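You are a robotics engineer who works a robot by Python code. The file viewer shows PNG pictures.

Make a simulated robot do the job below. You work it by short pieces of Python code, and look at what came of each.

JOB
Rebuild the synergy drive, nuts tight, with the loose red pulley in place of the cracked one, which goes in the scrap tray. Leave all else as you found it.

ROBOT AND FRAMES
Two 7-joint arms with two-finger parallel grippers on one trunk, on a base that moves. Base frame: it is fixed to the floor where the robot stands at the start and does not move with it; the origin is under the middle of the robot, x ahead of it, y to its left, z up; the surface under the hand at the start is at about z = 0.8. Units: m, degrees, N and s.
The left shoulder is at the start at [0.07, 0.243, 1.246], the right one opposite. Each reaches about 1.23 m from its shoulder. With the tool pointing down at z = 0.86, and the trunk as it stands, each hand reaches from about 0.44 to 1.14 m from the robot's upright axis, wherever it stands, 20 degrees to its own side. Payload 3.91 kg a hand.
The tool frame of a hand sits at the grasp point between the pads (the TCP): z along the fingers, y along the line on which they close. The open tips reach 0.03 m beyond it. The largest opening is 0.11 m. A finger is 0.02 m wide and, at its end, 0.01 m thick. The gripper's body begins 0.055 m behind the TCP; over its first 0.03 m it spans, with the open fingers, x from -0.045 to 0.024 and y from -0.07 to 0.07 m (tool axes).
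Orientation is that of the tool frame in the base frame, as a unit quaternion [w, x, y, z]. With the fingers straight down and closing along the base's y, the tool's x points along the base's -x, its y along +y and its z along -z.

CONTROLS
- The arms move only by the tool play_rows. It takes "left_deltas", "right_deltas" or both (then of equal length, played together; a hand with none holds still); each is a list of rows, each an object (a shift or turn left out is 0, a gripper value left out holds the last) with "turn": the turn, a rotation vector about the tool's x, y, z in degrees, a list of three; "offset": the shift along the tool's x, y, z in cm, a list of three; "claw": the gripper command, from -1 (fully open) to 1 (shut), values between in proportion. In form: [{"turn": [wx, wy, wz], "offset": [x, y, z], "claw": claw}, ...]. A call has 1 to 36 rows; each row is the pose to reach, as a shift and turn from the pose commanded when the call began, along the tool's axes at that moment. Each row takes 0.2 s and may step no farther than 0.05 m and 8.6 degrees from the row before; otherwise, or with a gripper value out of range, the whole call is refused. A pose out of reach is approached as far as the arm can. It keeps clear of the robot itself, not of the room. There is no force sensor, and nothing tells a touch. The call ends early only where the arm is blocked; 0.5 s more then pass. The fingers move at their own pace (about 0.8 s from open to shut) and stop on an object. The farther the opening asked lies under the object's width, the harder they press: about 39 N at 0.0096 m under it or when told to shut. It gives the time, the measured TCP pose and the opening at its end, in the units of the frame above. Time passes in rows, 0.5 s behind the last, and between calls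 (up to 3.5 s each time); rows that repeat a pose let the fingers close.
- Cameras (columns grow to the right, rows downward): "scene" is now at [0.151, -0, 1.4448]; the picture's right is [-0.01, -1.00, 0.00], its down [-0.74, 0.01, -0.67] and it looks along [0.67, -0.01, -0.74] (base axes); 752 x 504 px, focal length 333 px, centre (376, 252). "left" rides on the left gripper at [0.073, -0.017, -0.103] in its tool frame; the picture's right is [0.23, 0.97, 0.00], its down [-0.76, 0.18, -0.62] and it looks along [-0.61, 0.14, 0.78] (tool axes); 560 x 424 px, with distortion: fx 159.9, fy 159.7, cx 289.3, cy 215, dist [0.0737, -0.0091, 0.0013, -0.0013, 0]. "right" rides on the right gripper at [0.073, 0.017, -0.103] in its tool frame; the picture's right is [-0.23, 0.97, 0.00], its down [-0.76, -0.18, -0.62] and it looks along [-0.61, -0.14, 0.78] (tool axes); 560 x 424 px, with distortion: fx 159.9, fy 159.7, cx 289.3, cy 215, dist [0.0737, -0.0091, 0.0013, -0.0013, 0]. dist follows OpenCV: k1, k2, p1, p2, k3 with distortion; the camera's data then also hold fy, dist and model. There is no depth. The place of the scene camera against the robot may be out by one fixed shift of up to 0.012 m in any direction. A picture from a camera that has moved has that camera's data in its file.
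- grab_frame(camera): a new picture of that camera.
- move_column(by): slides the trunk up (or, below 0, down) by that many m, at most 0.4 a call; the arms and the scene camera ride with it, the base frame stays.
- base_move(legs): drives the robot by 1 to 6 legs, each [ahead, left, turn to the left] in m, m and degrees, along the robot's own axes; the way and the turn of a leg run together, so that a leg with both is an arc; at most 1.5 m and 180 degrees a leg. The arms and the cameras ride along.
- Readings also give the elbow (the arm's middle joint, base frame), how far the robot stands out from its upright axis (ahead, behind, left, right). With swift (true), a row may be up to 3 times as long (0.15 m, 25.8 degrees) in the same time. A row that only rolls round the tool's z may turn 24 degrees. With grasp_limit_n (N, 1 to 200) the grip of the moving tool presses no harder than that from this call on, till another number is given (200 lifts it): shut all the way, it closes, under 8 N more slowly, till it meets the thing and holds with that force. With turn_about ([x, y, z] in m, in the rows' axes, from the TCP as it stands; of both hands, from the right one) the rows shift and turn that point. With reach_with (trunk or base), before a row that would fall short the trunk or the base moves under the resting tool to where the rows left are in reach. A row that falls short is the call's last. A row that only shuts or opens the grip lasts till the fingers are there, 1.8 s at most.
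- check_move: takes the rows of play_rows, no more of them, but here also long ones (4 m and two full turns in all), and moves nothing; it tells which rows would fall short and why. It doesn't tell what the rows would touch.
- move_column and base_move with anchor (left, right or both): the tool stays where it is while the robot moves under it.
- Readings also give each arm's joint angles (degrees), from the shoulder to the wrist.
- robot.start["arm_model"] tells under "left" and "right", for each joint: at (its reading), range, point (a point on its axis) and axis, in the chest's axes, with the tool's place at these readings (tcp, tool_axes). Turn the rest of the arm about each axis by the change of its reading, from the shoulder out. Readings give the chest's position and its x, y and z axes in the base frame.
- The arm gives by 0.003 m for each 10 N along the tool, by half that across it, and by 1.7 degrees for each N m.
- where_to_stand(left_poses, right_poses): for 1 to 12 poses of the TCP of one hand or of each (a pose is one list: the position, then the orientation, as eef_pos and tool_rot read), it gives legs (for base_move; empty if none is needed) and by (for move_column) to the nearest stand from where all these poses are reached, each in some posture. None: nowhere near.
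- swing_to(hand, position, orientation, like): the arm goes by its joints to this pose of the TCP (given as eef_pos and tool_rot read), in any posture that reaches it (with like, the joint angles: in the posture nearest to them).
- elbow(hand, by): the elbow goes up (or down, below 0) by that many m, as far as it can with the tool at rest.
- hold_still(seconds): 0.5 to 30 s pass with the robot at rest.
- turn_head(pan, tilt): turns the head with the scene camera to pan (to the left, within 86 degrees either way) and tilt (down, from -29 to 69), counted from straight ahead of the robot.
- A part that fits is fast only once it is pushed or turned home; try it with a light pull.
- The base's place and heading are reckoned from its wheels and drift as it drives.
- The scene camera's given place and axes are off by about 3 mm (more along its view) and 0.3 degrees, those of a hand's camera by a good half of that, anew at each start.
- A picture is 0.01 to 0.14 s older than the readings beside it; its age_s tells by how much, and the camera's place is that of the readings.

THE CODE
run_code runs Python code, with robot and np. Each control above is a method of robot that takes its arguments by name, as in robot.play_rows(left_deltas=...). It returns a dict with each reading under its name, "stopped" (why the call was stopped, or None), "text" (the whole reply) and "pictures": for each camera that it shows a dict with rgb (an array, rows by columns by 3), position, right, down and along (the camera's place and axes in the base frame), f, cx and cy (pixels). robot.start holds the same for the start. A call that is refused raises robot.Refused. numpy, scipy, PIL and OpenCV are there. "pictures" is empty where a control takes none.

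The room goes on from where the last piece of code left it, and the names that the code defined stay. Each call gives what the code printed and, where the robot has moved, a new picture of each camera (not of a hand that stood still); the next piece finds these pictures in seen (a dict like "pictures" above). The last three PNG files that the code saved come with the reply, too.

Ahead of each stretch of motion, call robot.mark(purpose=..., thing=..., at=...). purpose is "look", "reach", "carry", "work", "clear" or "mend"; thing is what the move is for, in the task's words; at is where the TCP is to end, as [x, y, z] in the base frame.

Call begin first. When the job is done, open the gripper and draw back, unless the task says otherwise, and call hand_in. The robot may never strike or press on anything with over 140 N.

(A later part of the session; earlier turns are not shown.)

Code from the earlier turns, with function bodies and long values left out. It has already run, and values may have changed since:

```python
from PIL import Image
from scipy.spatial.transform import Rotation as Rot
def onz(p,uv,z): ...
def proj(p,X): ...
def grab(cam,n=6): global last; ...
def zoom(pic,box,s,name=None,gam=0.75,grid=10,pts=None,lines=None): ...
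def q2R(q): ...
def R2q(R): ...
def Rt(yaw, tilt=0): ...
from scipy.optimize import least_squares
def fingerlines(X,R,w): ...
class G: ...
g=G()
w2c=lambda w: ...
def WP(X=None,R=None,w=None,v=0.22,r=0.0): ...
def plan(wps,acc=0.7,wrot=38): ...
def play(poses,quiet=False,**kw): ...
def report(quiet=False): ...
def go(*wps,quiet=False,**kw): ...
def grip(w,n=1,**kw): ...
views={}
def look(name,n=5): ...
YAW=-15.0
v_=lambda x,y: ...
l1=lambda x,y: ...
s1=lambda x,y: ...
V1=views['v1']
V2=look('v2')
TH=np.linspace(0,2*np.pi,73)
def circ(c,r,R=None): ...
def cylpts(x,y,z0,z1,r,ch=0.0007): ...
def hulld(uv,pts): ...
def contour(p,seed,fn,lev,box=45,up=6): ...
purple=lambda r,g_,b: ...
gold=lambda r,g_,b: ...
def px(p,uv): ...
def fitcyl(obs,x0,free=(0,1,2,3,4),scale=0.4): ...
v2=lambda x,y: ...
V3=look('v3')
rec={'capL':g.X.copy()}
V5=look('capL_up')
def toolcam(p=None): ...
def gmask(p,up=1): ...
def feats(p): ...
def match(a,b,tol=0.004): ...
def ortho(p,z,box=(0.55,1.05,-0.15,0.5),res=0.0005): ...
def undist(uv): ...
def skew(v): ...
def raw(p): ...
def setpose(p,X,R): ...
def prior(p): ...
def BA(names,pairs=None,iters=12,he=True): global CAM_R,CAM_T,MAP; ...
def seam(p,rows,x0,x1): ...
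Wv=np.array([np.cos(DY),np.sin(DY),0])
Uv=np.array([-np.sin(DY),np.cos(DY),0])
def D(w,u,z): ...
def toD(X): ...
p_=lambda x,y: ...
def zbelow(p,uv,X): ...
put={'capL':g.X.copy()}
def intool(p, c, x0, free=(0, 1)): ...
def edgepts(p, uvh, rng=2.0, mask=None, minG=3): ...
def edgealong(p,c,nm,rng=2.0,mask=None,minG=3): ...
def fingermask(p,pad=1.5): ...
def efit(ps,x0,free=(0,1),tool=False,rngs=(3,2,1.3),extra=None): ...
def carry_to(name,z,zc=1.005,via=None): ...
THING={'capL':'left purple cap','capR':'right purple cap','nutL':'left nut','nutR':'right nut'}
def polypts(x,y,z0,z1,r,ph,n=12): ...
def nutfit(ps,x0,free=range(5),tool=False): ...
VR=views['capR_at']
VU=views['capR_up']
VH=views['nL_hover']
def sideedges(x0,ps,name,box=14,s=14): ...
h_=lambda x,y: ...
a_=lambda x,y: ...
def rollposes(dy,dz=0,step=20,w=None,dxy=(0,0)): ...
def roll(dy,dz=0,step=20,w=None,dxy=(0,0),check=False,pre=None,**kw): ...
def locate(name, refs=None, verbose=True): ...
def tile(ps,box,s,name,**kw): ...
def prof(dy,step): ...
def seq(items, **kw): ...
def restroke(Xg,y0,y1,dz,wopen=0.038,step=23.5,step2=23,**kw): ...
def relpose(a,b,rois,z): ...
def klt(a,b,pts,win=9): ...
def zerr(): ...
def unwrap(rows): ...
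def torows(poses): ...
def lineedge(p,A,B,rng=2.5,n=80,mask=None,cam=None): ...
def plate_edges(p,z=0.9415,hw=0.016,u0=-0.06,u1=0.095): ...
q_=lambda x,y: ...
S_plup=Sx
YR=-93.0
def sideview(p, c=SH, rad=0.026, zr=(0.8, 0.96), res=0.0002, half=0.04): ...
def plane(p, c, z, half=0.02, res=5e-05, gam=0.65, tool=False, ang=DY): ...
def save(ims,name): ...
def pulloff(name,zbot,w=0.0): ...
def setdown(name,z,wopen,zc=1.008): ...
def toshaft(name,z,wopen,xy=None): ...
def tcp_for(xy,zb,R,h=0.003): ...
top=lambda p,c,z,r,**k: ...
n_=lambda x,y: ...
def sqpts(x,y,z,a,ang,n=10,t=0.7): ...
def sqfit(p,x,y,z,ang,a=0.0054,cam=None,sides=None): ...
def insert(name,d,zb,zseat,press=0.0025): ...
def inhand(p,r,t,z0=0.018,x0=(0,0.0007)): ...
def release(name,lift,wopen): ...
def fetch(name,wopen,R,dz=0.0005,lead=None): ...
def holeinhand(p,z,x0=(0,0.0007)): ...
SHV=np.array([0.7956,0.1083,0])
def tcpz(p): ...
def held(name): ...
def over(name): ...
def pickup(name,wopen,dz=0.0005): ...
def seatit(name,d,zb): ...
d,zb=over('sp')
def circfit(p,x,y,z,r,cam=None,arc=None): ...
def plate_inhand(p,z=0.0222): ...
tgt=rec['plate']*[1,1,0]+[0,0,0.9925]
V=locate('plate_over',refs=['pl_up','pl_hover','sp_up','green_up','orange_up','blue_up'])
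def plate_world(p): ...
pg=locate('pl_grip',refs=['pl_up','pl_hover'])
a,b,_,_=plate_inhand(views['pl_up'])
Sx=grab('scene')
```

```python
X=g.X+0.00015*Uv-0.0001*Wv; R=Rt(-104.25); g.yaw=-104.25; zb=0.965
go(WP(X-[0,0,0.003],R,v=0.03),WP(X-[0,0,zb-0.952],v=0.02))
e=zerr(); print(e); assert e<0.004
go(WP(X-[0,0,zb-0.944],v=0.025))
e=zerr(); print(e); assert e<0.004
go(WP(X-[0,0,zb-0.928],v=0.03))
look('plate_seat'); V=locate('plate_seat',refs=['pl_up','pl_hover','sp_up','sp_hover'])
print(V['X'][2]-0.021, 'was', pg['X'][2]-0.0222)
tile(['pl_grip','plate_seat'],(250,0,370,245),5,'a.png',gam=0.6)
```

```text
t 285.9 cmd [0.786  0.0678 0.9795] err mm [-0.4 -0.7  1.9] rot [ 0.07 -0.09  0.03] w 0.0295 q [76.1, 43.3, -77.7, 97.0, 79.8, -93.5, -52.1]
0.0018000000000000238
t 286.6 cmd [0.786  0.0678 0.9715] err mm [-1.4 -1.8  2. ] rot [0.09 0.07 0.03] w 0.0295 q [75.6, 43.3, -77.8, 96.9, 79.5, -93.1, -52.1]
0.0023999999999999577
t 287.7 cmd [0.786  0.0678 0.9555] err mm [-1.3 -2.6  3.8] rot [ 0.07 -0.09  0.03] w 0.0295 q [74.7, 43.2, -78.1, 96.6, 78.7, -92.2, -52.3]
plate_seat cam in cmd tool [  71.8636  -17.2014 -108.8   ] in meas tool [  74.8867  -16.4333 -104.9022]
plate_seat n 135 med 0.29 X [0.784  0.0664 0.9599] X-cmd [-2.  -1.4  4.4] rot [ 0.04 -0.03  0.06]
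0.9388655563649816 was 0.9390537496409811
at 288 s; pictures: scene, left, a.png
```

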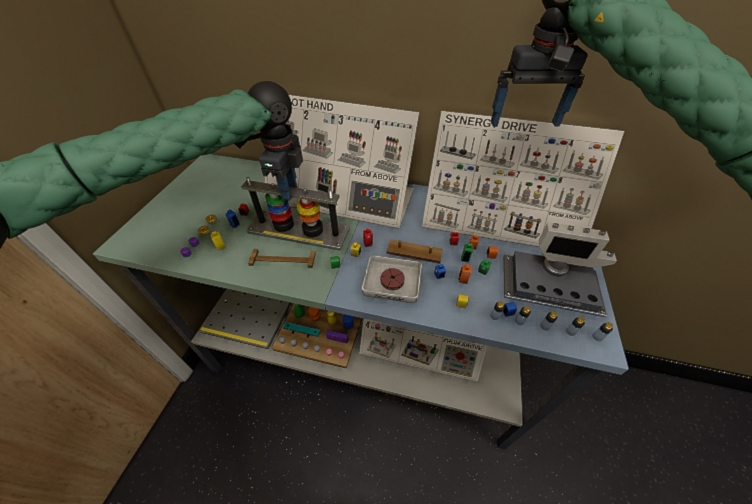

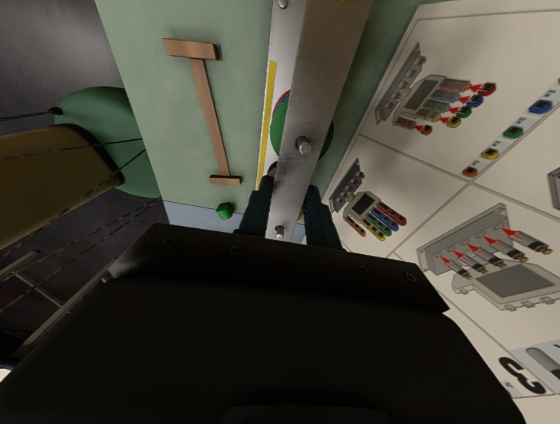

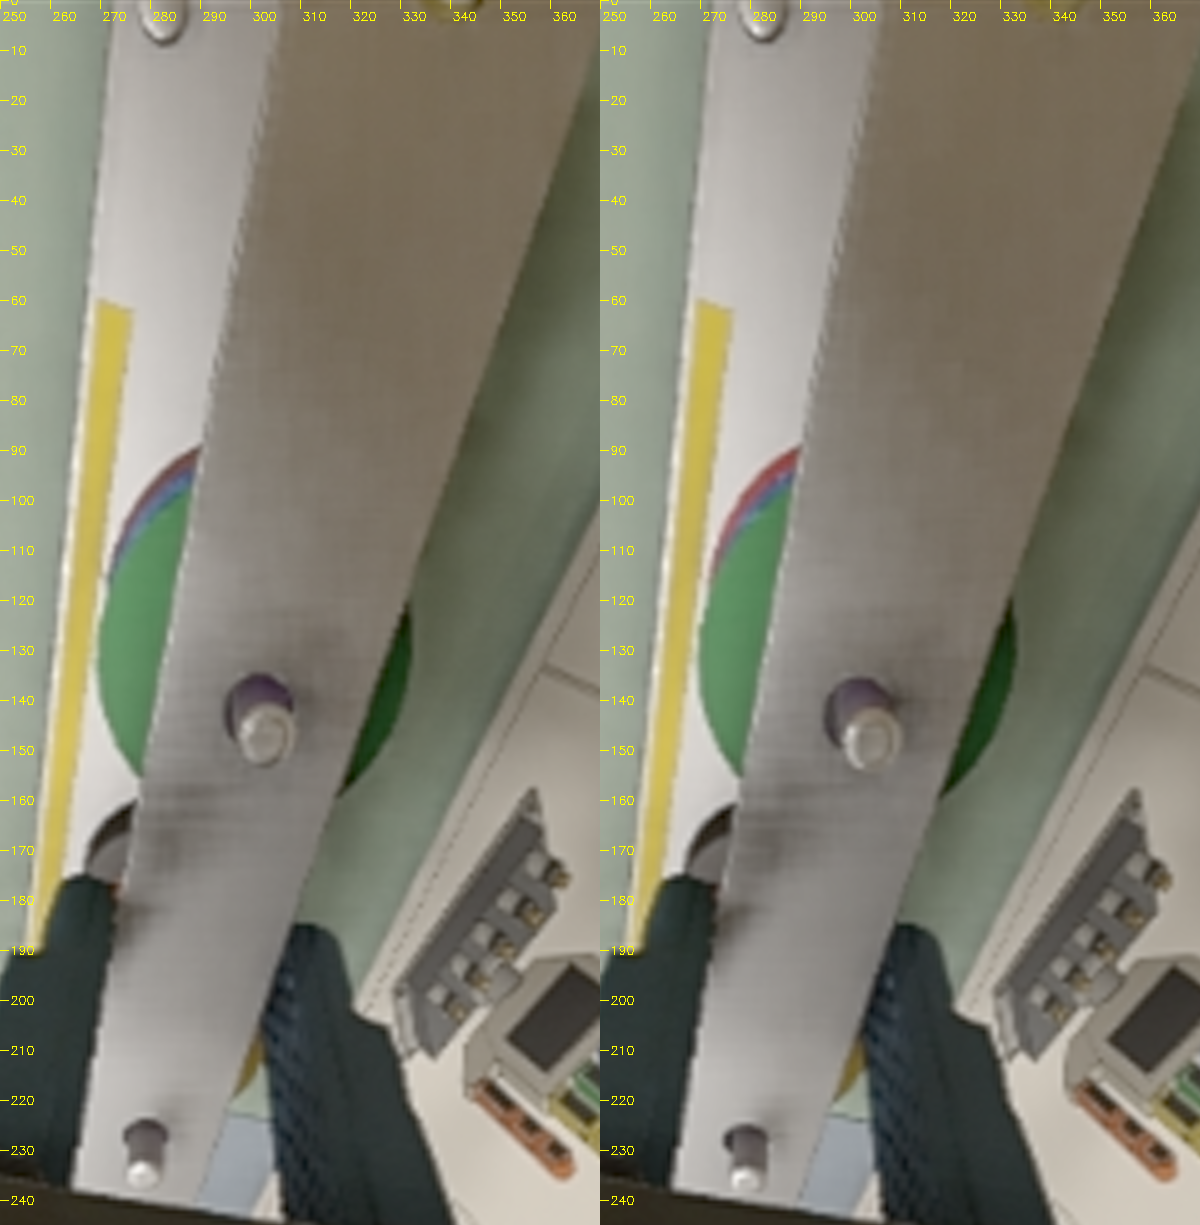

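```python
robot.mark(purpose='clear',thing='top plate',at=list(g.X*[1,1,0]+[0,0,1.005]))
X=g.X+[0,0,0.0025]+0.0005*Wv; play([(X,g.R,0.0),(X,g.R,0.044)],quiet=True)
put['nutR'][2]=0.8315; put['nutL'][2]=0.8315
V=fetch('nutR',0.044,Rt(YAW),dz=0,lead=Rt(-55)); g.yaw=YAW
def nutin(p,z): 
    x,ph,e=nutfit([p],[0,0.0005,z,z+0.009,0.015],free=(0,1),tool=True); return np.array([x[0],x[1],z]),ph,e
z=tcpz(V)-0.8143; print(z,nutin(V,z))
for n in('nR_up','nR_down','nutR_put','nL_up'): print(n,nutin(views[n],0.0214),inhand(views[n],0.01465,0.009,0.021)*1000)
print(inhand(V,0.01465,0.009,0.019)*1000)
tile(['nutR_put',V],(250,155,330,225),8,'a.png')
```

```text
t 293.1 cmd [0.8262 0.3186 0.8315] err mm [-1.6 -0.6  0.4] rot [-0.18  0.37 -0.17] w 0.0443 q [64.8, 52.9, -74.5, 80.1, 76.0, -82.2, 10.9]
nutR_at2 cam in cmd tool [  73.9911  -16.8291 -106.    ] in meas tool [  73.1003  -16.5455 -105.1278]
0.017973886685640927 (array([0.0006, 0.0012, 0.018 ]), np.float64(8.2), 0.179)
nR_up (array([-0.0002,  0.0005,  0.0214]), np.float64(6.1), 0.121) [ 1.1959  0.2645 18.7059]
nR_down (array([-0.0002,  0.0005,  0.0214]), np.float64(6.6), 0.099) [ 0.7789  0.2825 19.5247]
nutR_put (array([-0.0007,  0.001 ,  0.0214]), np.float64(8.1), 0.15) [ 0.6574  0.7388 18.923 ]
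nL_up (array([-0.0006,  0.0005,  0.0214]), np.float64(20.8), 0.161) [ 0.671   0.2296 19.0799]
[ 0.5821  1.2118 17.8617]
at 293 s; pictures: scene, left, a.png
```

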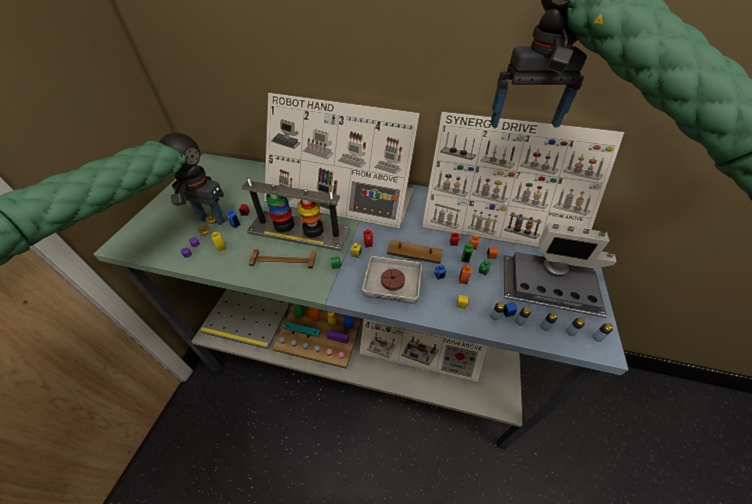

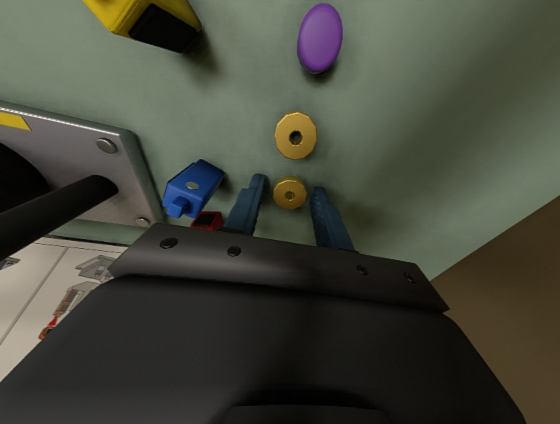

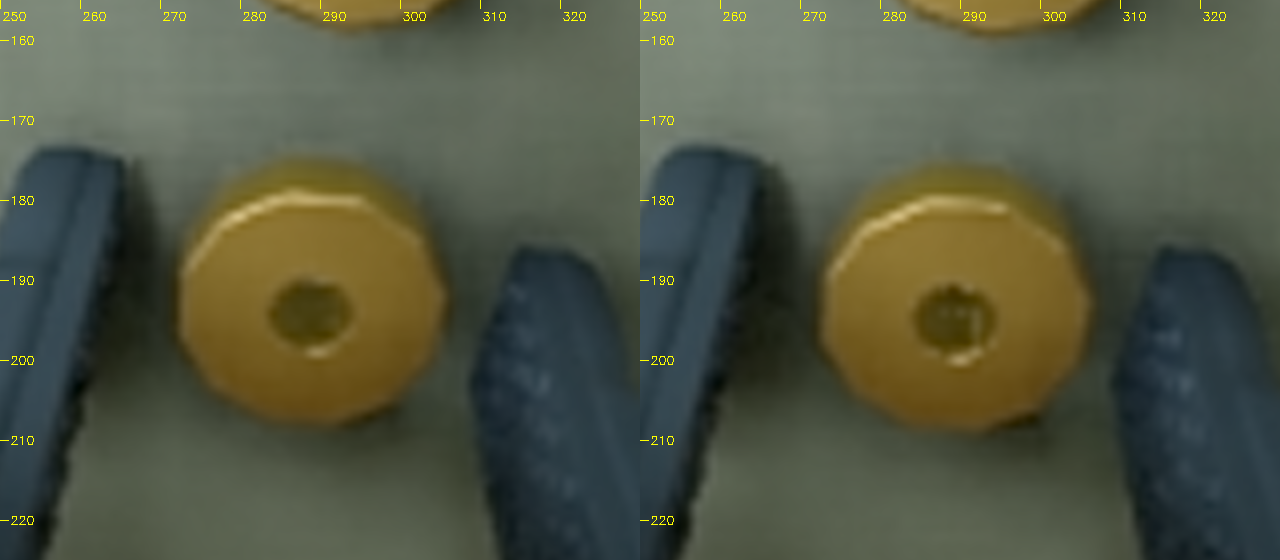

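```python
STUD={}
for k,n in(('nutR','nR_1500'),('nutL','nL_1500')):
    p=views[n]; STUD[k]=(p['X']+p['R']@nutin(p,0.0214)[0])*[1,1,0]
print(STUD)
YN={'nutR':(90.8,-209.2),'nutL':(120.8,-179.2)}
def nut_over(name,V):
    z0=tcpz(V)-0.8143; v=nutin(V,z0)[0]; d=v[:2]-[0,0.0004]
    if np.abs(d).max()>0.0005: play([(g.X+g.R@[d[0],d[1],0],g.R,0.037)],quiet=True)
    grip(0.0); V2_=look(name+'_grip2'); z=(z0+tcpz(V2_)-0.8143)/2; v,ph,e=nutin(V2_,z); print('in hand',v*1000,ph)
    y=YN[name][0]; R=Rt(y); tgt=STUD[name]+[0,0,0.976]-R@v-np.array([-0.001,-0.0008,0.0012])
    robot.mark(purpose='carry',thing=THING[name],at=list(tgt-[0,0,0.018]))
    cur=toD(g.X)
    play(plan([WP(g.X+[0,0,0.04],v=0.15),WP(D(cur[0]*0.6,0.215,1.012),Rt(YAW+(y-YAW)*(0.45 if name=='nutR' else 0.65)),r=0.06),WP(tgt+[0,0,0.016],R,v=0.18,r=0.012),WP(tgt,v=0.04)],wrot=41)); g.yaw=y
    look(name+'_over'); p=locate(name+'_over',refs=['nR_up','nR_1500'] if name=='nutR' else ['nL_up','nL_1500','nL_900'])
    v,ph,e=nutin(p,z); c=p['X']+p['R']@v; d=(STUD[name]-c)[:2]; print('nut top',c,'off mm',d*1000,'phase',ph)
    return d,c[2],z
d,zt,zin=nut_over('nutR',V)
tile(['nR_up','nutR_over'],(250,145,330,220),8,'a.png')
```

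```text
{'nutR': array([ 0.7588, -0.0381,  0.    ]), 'nutL': array([0.8116, 0.1713, 0.    ])}
t 294.3 cmd [0.8259 0.3196 0.8315] err mm [-1.7 -0.4  0.9] rot [-0.28  0.5  -0.29] w 0.0284 q [64.8, 52.9, -74.5, 80.0, 76.2, -82.3, 10.8]
nutR_grip2 cam in cmd tool [  72.2304  -17.0428 -105.7   ] in meas tool [  71.3652  -17.3405 -104.1747]
in hand [-0.3647  0.3289 18.1082] 7.6
t 299.2 cmd [ 0.7601 -0.0376  0.9929] err mm [-0.8 -0.5  1. ] rot [ 0.08  0.24 -0.31] w 0.0284 q [70.7, 34.7, -69.7, 99.3, 75.3, -101.0, 150.8]
nutR_over cam in cmd tool [  73.2154  -16.5657 -104.1918] in meas tool [  72.5056  -17.3464 -103.3784]
nutR_over n 350 med 0.17 X [ 0.7595 -0.0381  0.9943] X-cmd [-0.6 -0.5  1.4] rot [ 0.04  0.35 -0.16]
nut top [ 0.7589 -0.0378  0.9762] off mm [-0.1447 -0.2144] phase 8.8
at 299 s; pictures: scene, left, a.png
```

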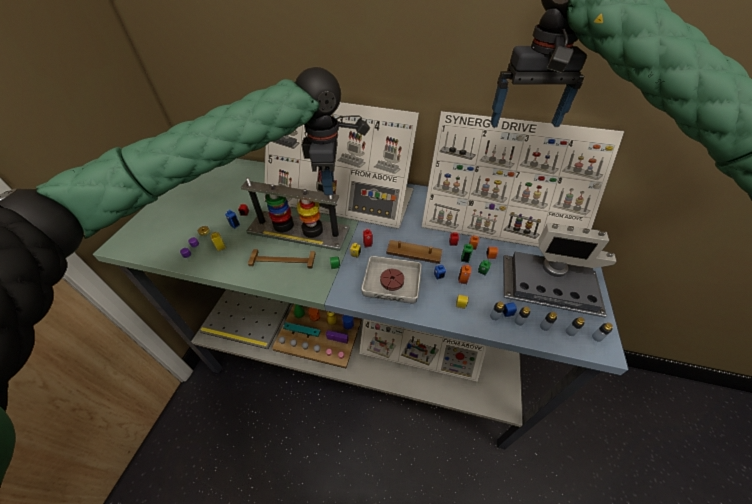

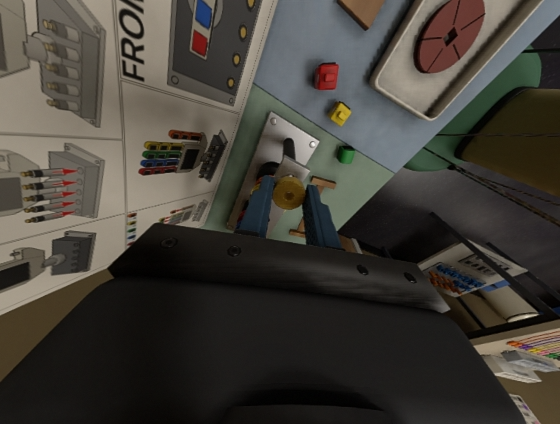

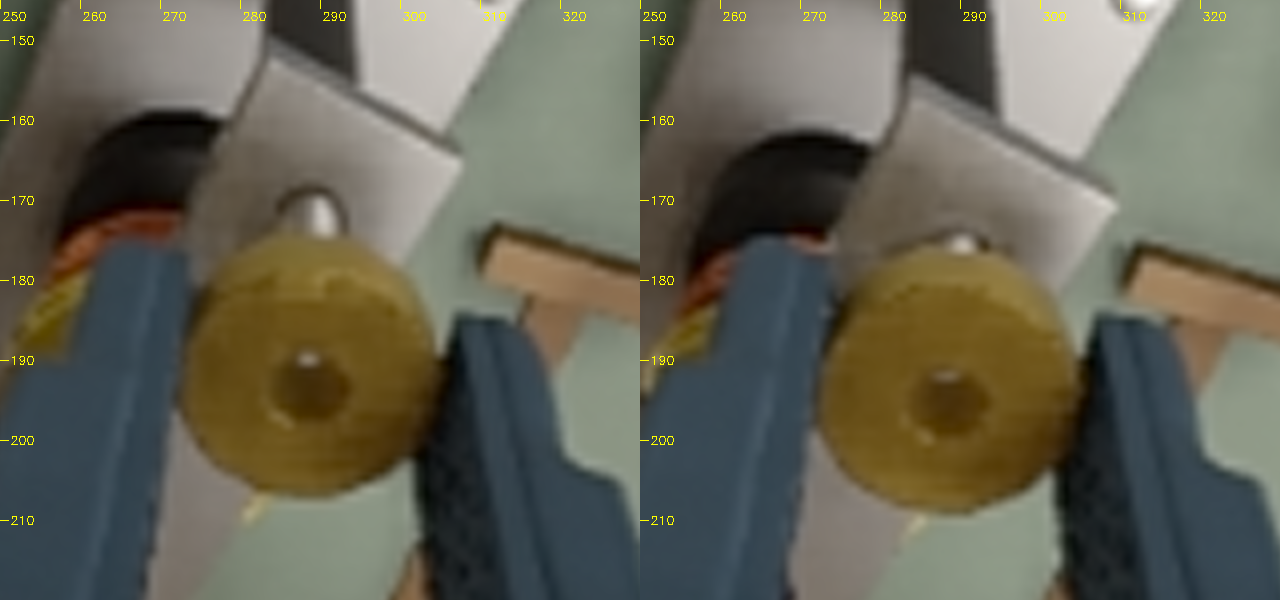

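```python
def nut_on(name,d,zt,zin):
    X=g.X+[d[0],d[1],0]
    go(WP(X-[0,0,zt-0.9655],v=0.02))
    e=zerr(); print('z err',e); assert e<0.0042
    go(WP(X-[0,0,zt-0.9555],v=0.025))
    look(name+'_on'); p=locate(name+'_on',refs=['nR_up','nR_1500'] if name=='nutR' else ['nL_up','nL_1500','nL_900','nL_600','nL_300'])
    print('nut top',p['X'][2]-zin,nutin(p,zin)); return p
V=nut_on('nutR',d*0.5,zt,zin)
tile(['nR_1500','nutR_on','nR_900'],(268,165,310,215),11,'a.png')
```

```text
t 300.2 cmd [ 0.76   -0.0377  0.9822] err mm [-1.7  0.6  2.1] rot [ 0.08  0.24 -0.31] w 0.0284 q [70.0, 34.7, -69.9, 99.2, 74.7, -100.4, 150.7]
z err 0.0017341717944446833
t 301.0 cmd [ 0.76   -0.0377  0.9722] err mm [-1.5  0.2  4.2] rot [-0.    0.16 -0.31] w 0.0288 q [69.5, 34.7, -70.0, 99.0, 74.2, -99.9, 150.5]
nutR_on cam in cmd tool [  72.1967  -15.7522 -107.4592] in meas tool [  72.3515  -17.3943 -103.3505]
nutR_on n 315 med 0.25 X [ 0.759  -0.0382  0.9772] X-cmd [-1.  -0.5  5. ] rot [ 0.    0.28 -0.18]
nut top 0.9591229318789317 (array([0.0001, 0.0003, 0.0181]), np.float64(6.9), 0.087)
at 301 s; pictures: scene, left, a.png
```

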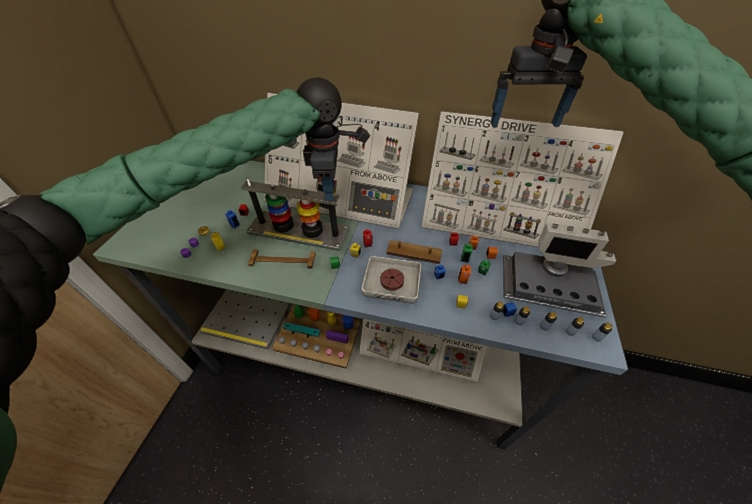

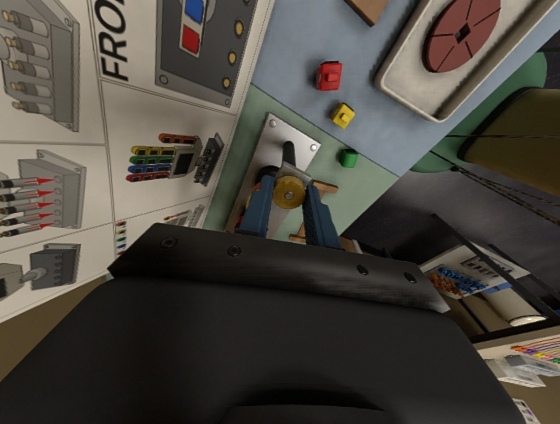

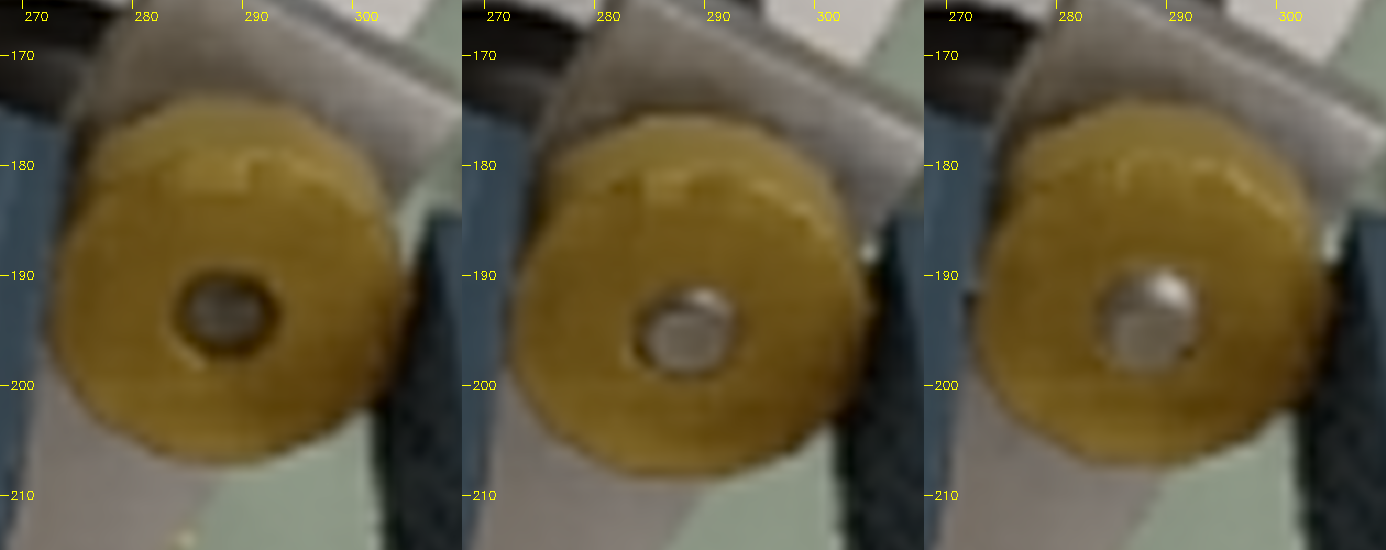

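```python
robot.mark(purpose='work',thing='right nut',at=list(g.X))
XS=g.X.copy()
roll(-300,-0.0002,step=21,dxy=(-0.0002,0.0002))
z1=g.X[2]+zerr(); look('nutR_s1')
go(WP(g.X+[0,0,0.0058],v=0.03))
z2=g.X[2]+zerr(); V=look('nutR_pull'); print('TCP z pressed',z1,'pulled',z2, 'cmd',g.X[2])
print(nutin(V,zin))
tile(['nutR_s1','nutR_pull','nR_at'],(268,165,310,215),11,'a.png')
```

```text
t 304.6 cmd [ 0.7598 -0.0375  0.972 ] err mm [-1.2  1.   3.9] rot [-0.05  0.25  0.13] w 0.0288 q [81.5, 36.7, -86.6, 99.0, 82.7, -89.2, -146.9]
nutR_s1 cam in cmd tool [  71.6453  -17.0498 -106.9592] in meas tool [  72.9205  -16.2901 -103.3947]
t 305.1 cmd [ 0.7598 -0.0375  0.9778] err mm [-1.2  1.  -1.9] rot [0.06 0.22 0.13] w 0.0288 q [81.6, 36.8, -86.5, 99.2, 82.7, -89.4, -146.8]
nutR_pull cam in cmd tool [  71.7429  -16.8752 -101.1592] in meas tool [  72.9659  -16.3152 -103.3997]
TCP z pressed 0.9757499999999999 pulled 0.9757499999999999 cmd 0.9778408282055553
(array([0.0005, 0.0006, 0.0181]), np.float64(2.6), 0.266)
at 305 s; pictures: scene, left, a.png
```

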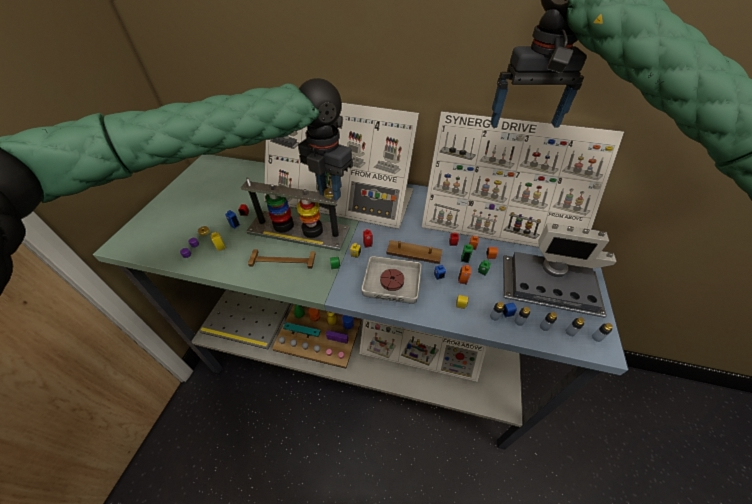

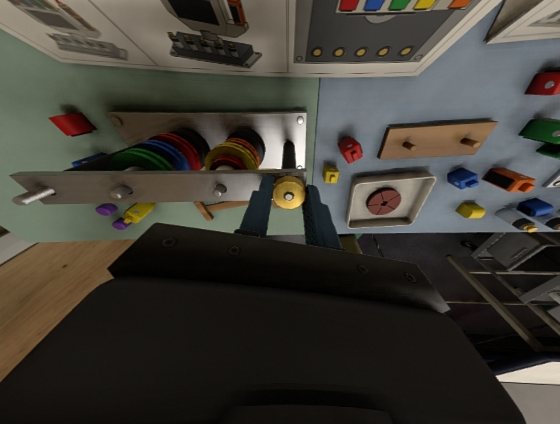

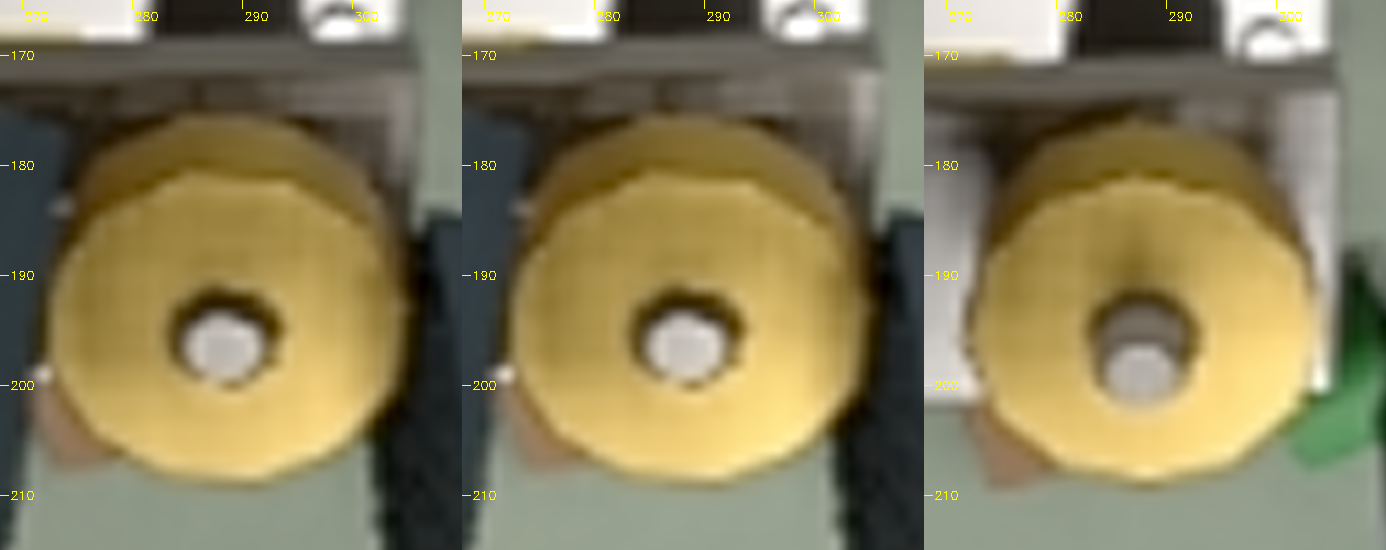

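```python
import inspect
robot.mark(purpose='work',thing=THING['nutR'],at=[0.7599,-0.0375,0.9725])
for k,z in enumerate([0.9746,0.9736]):
    restroke(np.array([0.7599,-0.0375,z]),90.8,-209.2,-0.00105)
    nm='nR_t%d'%(k+2); look(nm); p=locate(nm,refs=['nR_up','nR_1500']); print('tcp',p['X'],'zerr',zerr(), 'w',g.r['left_gripper_width'])
    print(nutin(p,0.0181))
    print(g.r['left_joint angles'])
```

```text
t 312.6 cmd [ 0.7599 -0.0375  0.9736] err mm [-1.8  0.1  1.1] rot [-0.05  0.25  0.02] w 0.0271 q [81.9, 36.8, -87.0, 99.1, 83.0, -89.0, -146.9]
nR_t2 cam in cmd tool [  71.5601  -17.082  -104.15  ] in meas tool [  72.8379  -17.5488 -103.2979]
nR_t2 n 34 med 0.32 X [ 0.7591 -0.0373  0.9747] X-cmd [-0.8  0.2  1.2] rot [-0.08  0.22  0.11]
tcp [ 0.7591 -0.0373  0.9747] zerr 0.0009750000000000592 w 0.0271
(array([0.0004, 0.0004, 0.0181]), np.float64(4.7), 0.198)
[81.9, 36.8, -87.0, 99.1, 83.0, -89.0, -146.9]
t 320.2 cmd [ 0.7599 -0.0375  0.9726] err mm [-1.5 -0.6  2. ] rot [-0.05  0.25 -0.12] w 0.0283 q [81.7, 36.7, -87.0, 99.0, 82.8, -88.9, -147.2]
nR_t3 cam in cmd tool [  72.4151  -16.9871 -102.85  ] in meas tool [  73.0521  -18.1032 -101.2002]
nR_t3 n 27 med 0.33 X [ 0.7591 -0.0374  0.9738] X-cmd [-0.8  0.1  1.2] rot [-0.06  0.26  0.02]
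tcp [ 0.7591 -0.0374  0.9738] zerr 0.0012499999999999734 w 0.0283
(array([0.0006, 0.0005, 0.0181]), np.float64(5.3), 0.204)
[81.7, 36.7, -87.0, 99.0, 82.8, -88.9, -147.2]
at 320 s; pictures: scene
```

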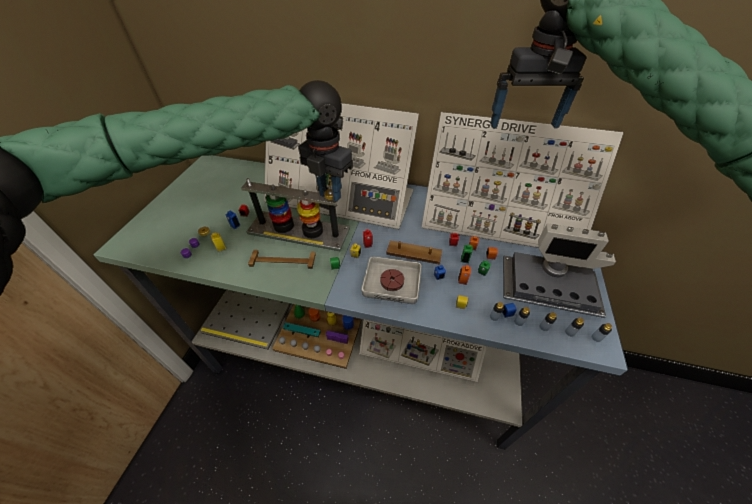

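```python
robot.mark(purpose='work',thing=THING['nutR'],at=[0.7599,-0.0375,0.9705])
for k,z in enumerate([0.9725,0.9714]):
    restroke(np.array([0.7599,-0.0375,z]),90.8,-209.2,-0.00105)
    nm='nR_t%d'%(k+4); look(nm); p=locate(nm,refs=['nR_up','nR_1500']); print('tcp',p['X'],'zerr',zerr(), 'w',g.r['left_gripper_width'])
    print(nutin(p,0.0181))
    e=Rot.from_matrix(g.R.T@q2R(g.r['left_tool_rot'])).as_rotvec(degrees=True)
    if abs(e[2])>0.8: print('resist',e); break
tile(['nR_t2','nR_t3','nR_t4','nR_t5'],(255,150,335,250),4,'a.png')
```

```text
t 327.7 cmd [ 0.7599 -0.0375  0.9715] err mm [-2.3  0.3  2.3] rot [0.17 0.19 0.13] w 0.0283 q [82.1, 36.8, -87.4, 99.1, 83.1, -88.7, -146.9]
nR_t4 cam in cmd tool [  72.9106  -16.9203 -103.95  ] in meas tool [  74.6588  -17.709  -101.9111]
nR_t4 n 30 med 0.66 X [ 0.7583 -0.037   0.973 ] X-cmd [-1.6  0.5  1.5] rot [0.08 0.26 0.31]
tcp [ 0.7583 -0.037   0.973 ] zerr 0.0018249999999999655 w 0.0283
(array([0.0012, 0.0005, 0.0181]), np.float64(4.2), 0.276)
t 335.4 cmd [ 0.7599 -0.0375  0.9704] err mm [-1.7 -0.5  2.4] rot [0.17 0.19 0.49] w 0.029 q [82.1, 36.8, -87.6, 99.2, 83.0, -88.7, -146.3]
nR_t5 cam in cmd tool [  69.9939  -18.0396 -104.45  ] in meas tool [  70.9495  -18.7941 -102.2933]
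nR_t5 n 37 med 0.49 X [ 0.7581 -0.0366  0.9718] X-cmd [-1.8  0.9  1.5] rot [0.13 0.17 0.69]
tcp [ 0.7581 -0.0366  0.9718] zerr 0.0020249999999999435 w 0.029
(array([0.0014, 0.0005, 0.0181]), np.float64(15.9), 0.222)
at 335 s; pictures: scene, a.png
```

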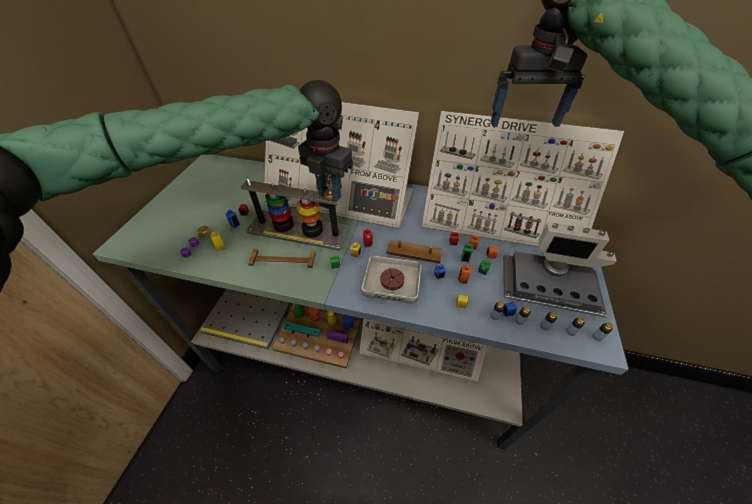

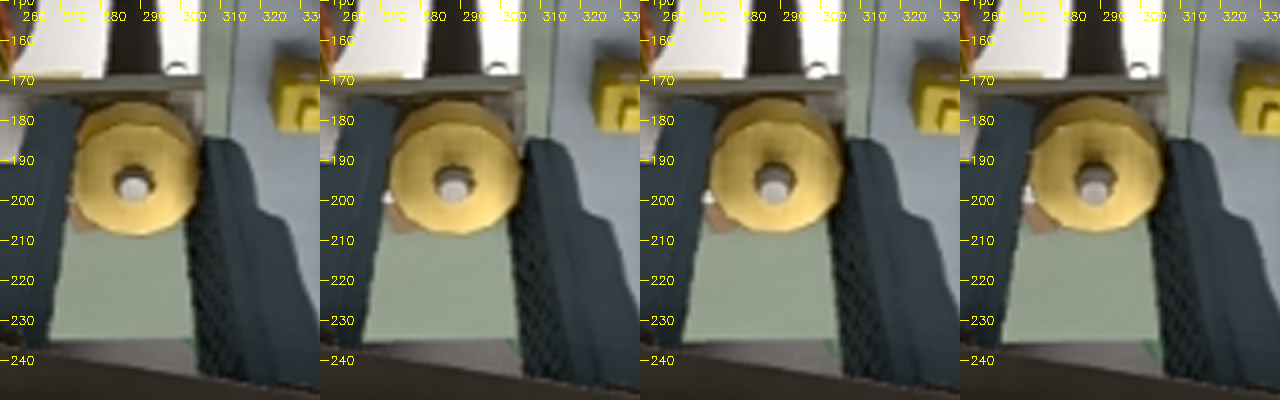

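```python
am=robot.start['arm_model']['left']
print([j['range'] for j in am['joints']] if 'joints' in am else am)
print([k for k in views if k.startswith('nR') or k.startswith('nL')])
for nm in ['nR_at','nL_at']:
    p=views[nm]; print(nm,p['Xc'],p.get('X'),p['w'])
tile(['nR_t5','nR_at','nL_at'],(250,150,340,250),5,'a.png')
```

```text
{'at': [60.04, 58.47, -43.07, 122.02, 87.02, -115.15, 56.45], 'range': [[-66.0, 170.0], [-23.0, 147.0], [-147.0, 147.0], [2.0, 144.0], [-164.0, 164.0], [-115.0, 115.0], [-172.0, 172.0]], 'point': [[0.0586, 0.1552, 0.0014], [0.0586, 0.2418, 0.0014], [0.1325, 0.3801, -0.0402], [0.337, 0.6896, -0.1243], [0.4471, 0.5888, -0.0564], [0.6144, 0.3326, 0.0905], [0.6153, 0.3326, 0.0356]], 'axis': [[0.0, -1.0, -0.0005], [0.4914, -0.0005, 0.8709], [-0.4554, -0.8525, 0.2565], [0.2067, -0.3815, -0.901], [-0.4927, 0.7549, -0.4327], [-0.8334, -0.5525, -0.015], [-0.0172, -0.0011, 0.9999]], 'slides': [False, False, False, False, False, False, False], 'tcp': [0.6176, 0.3328, -0.0994], 'tool_axes': [[-0.9999, 0.0001, -0.0172], [0.0001, 1.0, 0.0011], [0.0172, 0.0011, -0.9999]]}
['nL_hover', 'nL_at', 'nL_grip', 'nL_150', 'nL_300', 'nL_600', 'nL_900', 'nL_1500', 'nL_up', 'nL_down', 'nR_at', 'nR_300', 'nR_900', 'nR_1500', 'nR_up', 'nR_down', 'nR_t2', 'nR_t3', 'nR_t4', 'nR_t5']
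nR_at [ 0.7608 -0.038   0.973 ] [ 0.761  -0.0386  0.9742] 0.0445
nL_at [0.8132 0.1725 0.973 ] [0.8126 0.1723 0.9742] 0.0395
at 335 s; pictures: a.png
```

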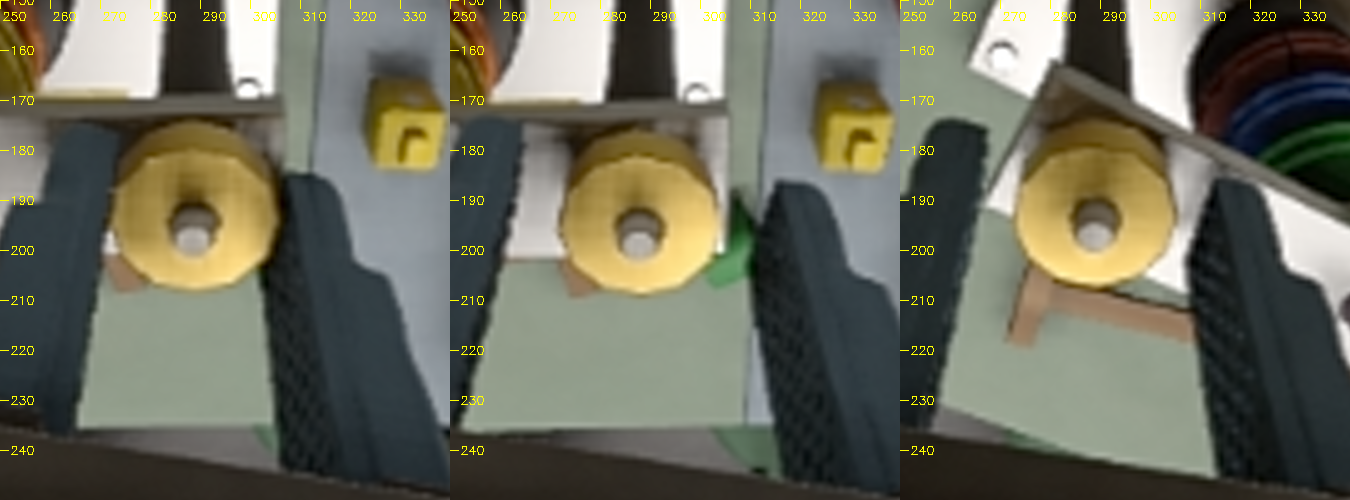

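```python
p=views['nR_at']; print('orig', np.degrees(np.arctan2(p['Rc'][1,1],p['Rc'][0,1]))-90, nutin(p,p['X'][2]-0.953))
print('now',nutin(views['nR_t5'],views['nR_t5']['X'][2]-0.953))
robot.mark(purpose='work',thing=THING['nutR'],at=list(g.X))
roll(-20,step=7)
nm='nR_t6'; look(nm); p=locate(nm,refs=['nR_up','nR_1500','nR_at']); print('tcp',p['X'],'zerr',zerr(), 'w',g.r['left_gripper_width'])
print(nutin(p,p['X'][2]-0.953))
tile(['nR_t5','nR_t6','nR_at'],(250,150,340,250),5,'a.png')
```

```text
orig -209.2 (array([-0.0018,  0.0004,  0.0212]), np.float64(14.5), 0.209)
now (array([0.001 , 0.0005, 0.0188]), np.float64(16.7), 0.15)
t 336.5 cmd [ 0.7599 -0.0375  0.9704] err mm [-0.5 -0.9  1.7] rot [0.3  0.37 0.02] w 0.0273 q [82.3, 36.7, -87.8, 99.0, 83.2, -88.6, -166.9]
nR_t6 cam in cmd tool [  72.7744  -16.972  -103.75  ] in meas tool [  71.5958  -17.7612 -102.6109]
nR_t6 n 72 med 0.4 X [ 0.7592 -0.0376  0.9713] X-cmd [-0.7 -0.1  1. ] rot [0.2  0.35 0.2 ]
tcp [ 0.7592 -0.0376  0.9713] zerr 0.0013249999999999096 w 0.0273
(array([0.0002, 0.0003, 0.0183]), np.float64(27.3), 0.18)
at 336 s; pictures: scene, left, a.png
```

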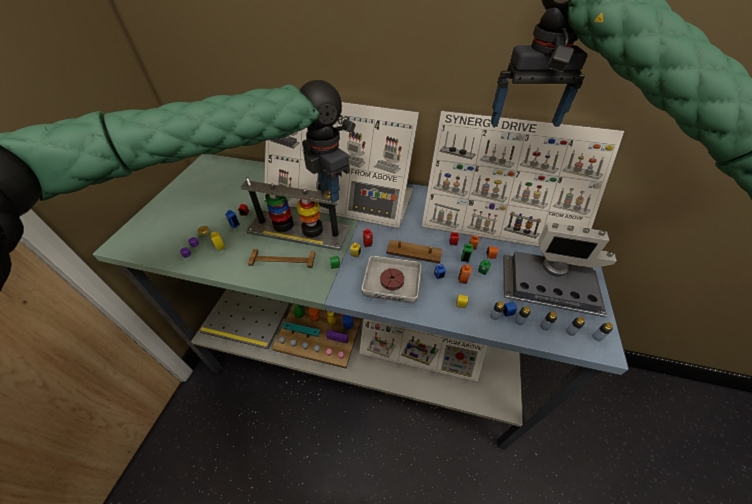

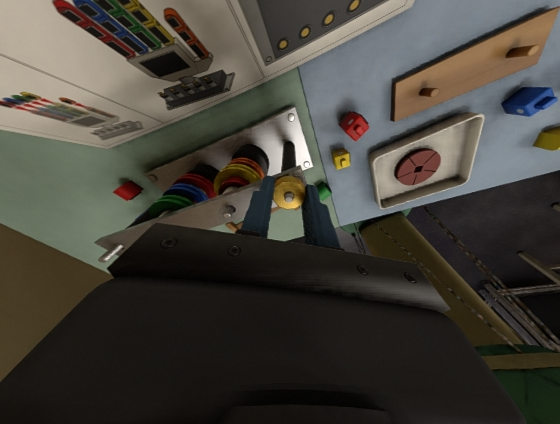

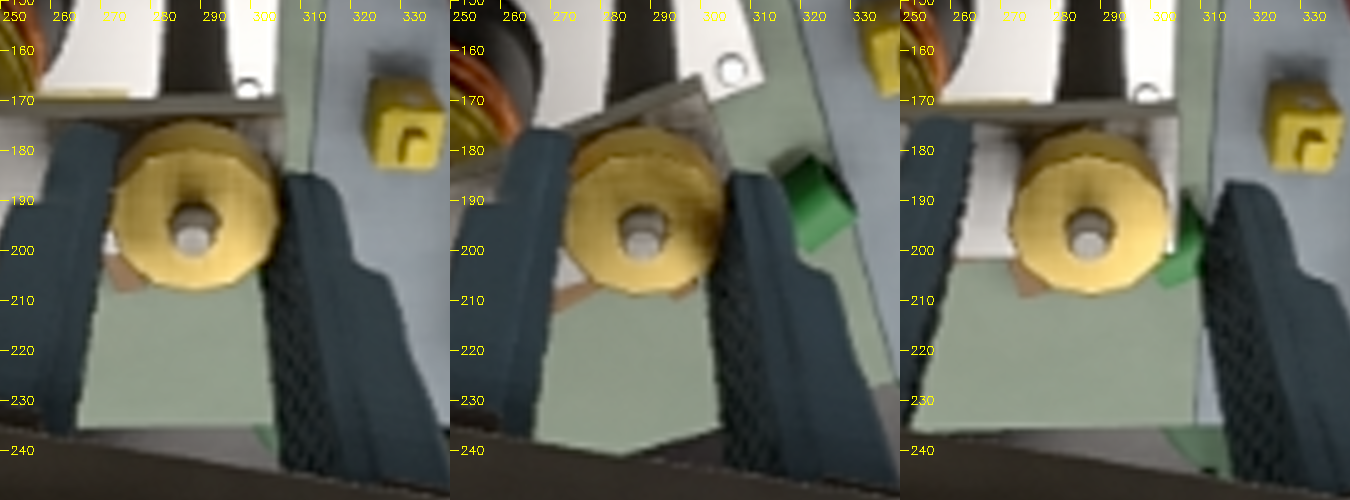

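```python
for nm in ['nR_at','nR_t2','nR_t3','nR_t4','nR_t5','nR_t6']:
    p=views[nm]; v,ph,e=nutin(p,p['X'][2]-0.953); c=p['X']+p['R']@v
    print(nm,c, 'along view',(p['R'][:,0]@(c-np.r_[STUD['nutR'][:2],0.953]))*1000)
robot.mark(purpose='clear',thing=THING['nutR'],at=[0.7599,-0.0375,1.005])
grip(0.044)
V=fetch('nutL',0.044,Rt(YAW),dz=0,lead=Rt(-88)); g.yaw=YAW
z0=tcpz(V)-0.8143; print(z0,nutin(V,z0))
zoom(V,(220,120,370,260),5,'a.png');
```

```text
nR_at [ 0.7592 -0.038   0.953 ] along view 0.33238520427608403
nR_t2 [ 0.7573 -0.0373  0.953 ] along view -1.6895839603464498
nR_t3 [ 0.7579 -0.0376  0.953 ] along view -0.9587390743221738
nR_t4 [ 0.758  -0.0376  0.953 ] along view -0.9214439409971515
nR_t5 [ 0.7586 -0.0374  0.953 ] along view -0.44562327160216736
nR_t6 [ 0.7589 -0.0379  0.953 ] along view -0.04566777006662961
t 337.0 cmd [ 0.7599 -0.0375  0.9704] err mm [-1.8  1.2 -0.4] rot [ 0.21 -0.1   0.17] w 0.0445 q [82.3, 36.8, -87.8, 99.2, 82.8, -88.4, -166.8]
t 344.9 cmd [0.7804 0.325  0.8315] err mm [-1.8 -0.1  1.5] rot [ 0.    0.   -0.06] w 0.0445 q [70.3, 58.3, -84.9, 87.6, 79.7, -77.5, 14.8]
nutL_at2 cam in cmd tool [  73.5023  -18.1857 -105.8   ] in meas tool [  71.7774  -17.6571 -104.3   ]
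0.01884265634292215 (array([0.0009, 0.0012, 0.0188]), np.float64(20.7), 0.168)
at 345 s; pictures: scene, left, a.png
```

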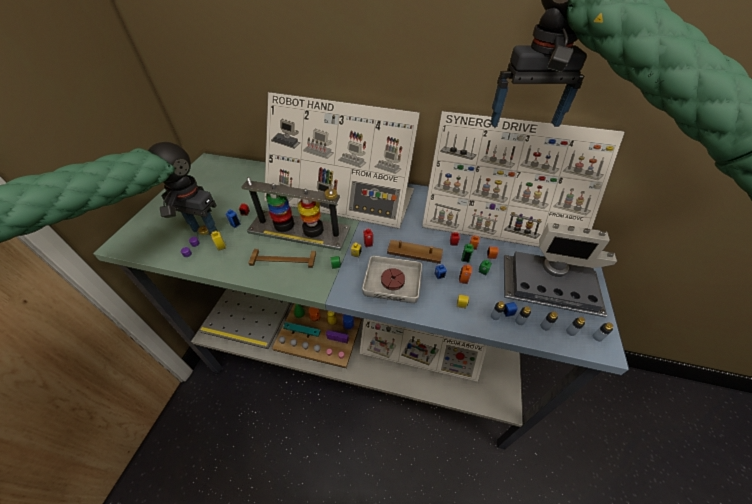

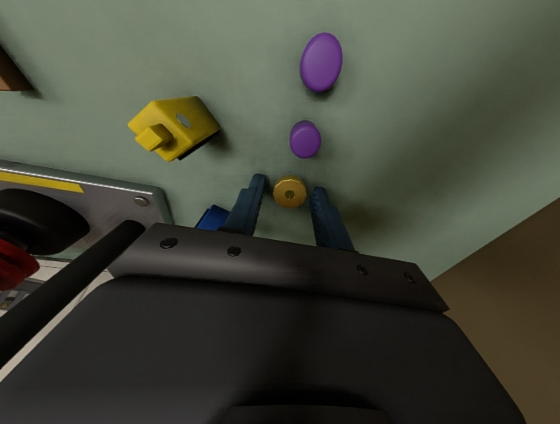

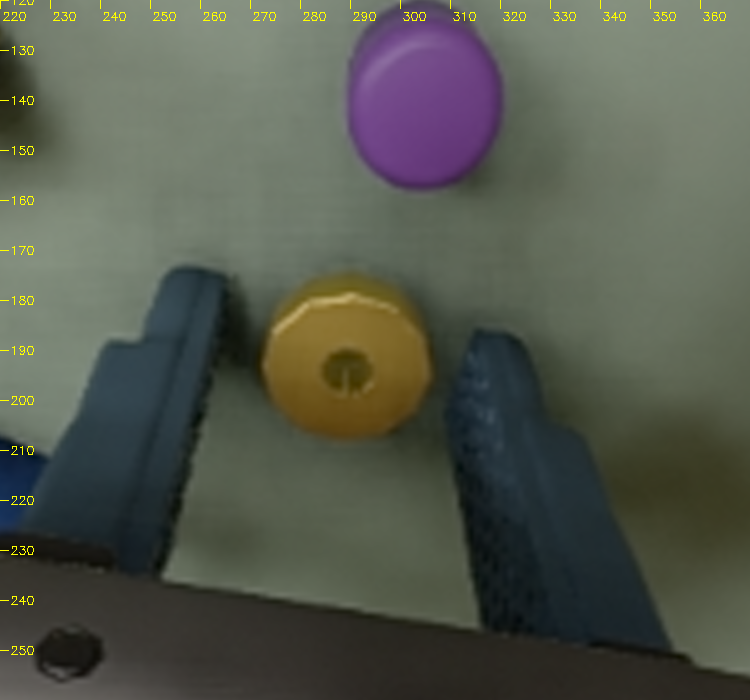

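```python
def studoff(nm,ztop,show=False):
    p=views[nm]; z=(p['X'][2] if 'X' in p else p['Xc'][2]+0.0012)-ztop
    v,ph,e=nutin(p,z); tc=toolcam(); q=proj(tc,np.array([v]))[0]
    s=8; box=(q[0]-8,q[1]-8,q[0]+8,q[1]+12)
    o=zoom(p,box,s,gam=1,grid=0).astype(float)
    b=o[...,2]; sat=(o[...,0]-o[...,2])
    # gray top: high blue value, low saturation
    m=np.clip((b-0.5*(np.percentile(b,97)+np.median(b)))/10+0.5,0,1)*(sat<60)
    ys,xs=np.mgrid[:o.shape[0],:o.shape[1]]
    c=np.array([(xs*m).sum(),(ys*m).sum()])/m.sum()/s+[box[0],box[1]]
    return c-q,m.sum()/s/s,ph,o.astype(np.uint8)
ims=[]
for nm,zt in [('nR_at',0.953),('nR_t6',0.953),('nR_t5',0.953),('nR_t4',0.954),('nR_t3',0.955),('nR_t2',0.956),('nR_300',0.954),('nL_at',0.953),('nL_grip',0.953),('nL_150',0.9535),('nL_300',0.954),('nL_600',0.955)]:
    d,a,ph,o=studoff(nm,zt); print(nm,d.round(2),round(a,1),ph, views[nm]['Xc'][2]); ims.append(o[:158,:126])
Image.fromarray(np.hstack(ims)).save('a.png')
```

```text
nR_at [-0.03  3.55] 22.8 14.5 0.973
nR_t6 [0.28 3.88] 25.7 27.3 0.97035
nR_t5 [-0.09  3.85] 26.7 16.7 0.97035
nR_t4 [-0.11  3.43] 26.5 4.8 0.97145
nR_t3 [-0.03  2.67] 25.5 5.3 0.97255
nR_t2 [0.   2.02] 27.0 5.4 0.97355
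nR_300 [ 1.18 -0.36] 32.3 6.7 0.9744999999999999
nL_at [-0.08  3.64] 23.4 17.2 0.973
nL_grip [0.08 3.61] 20.9 14.1 0.973
nL_150 [-0.95 -2.27] 21.9 22.6 0.974
nL_300 [1.02 0.52] 29.9 24.1 0.977
nL_600 [0.65 0.39] 31.5 21.0 0.9789
at 345 s; pictures: a.png
```

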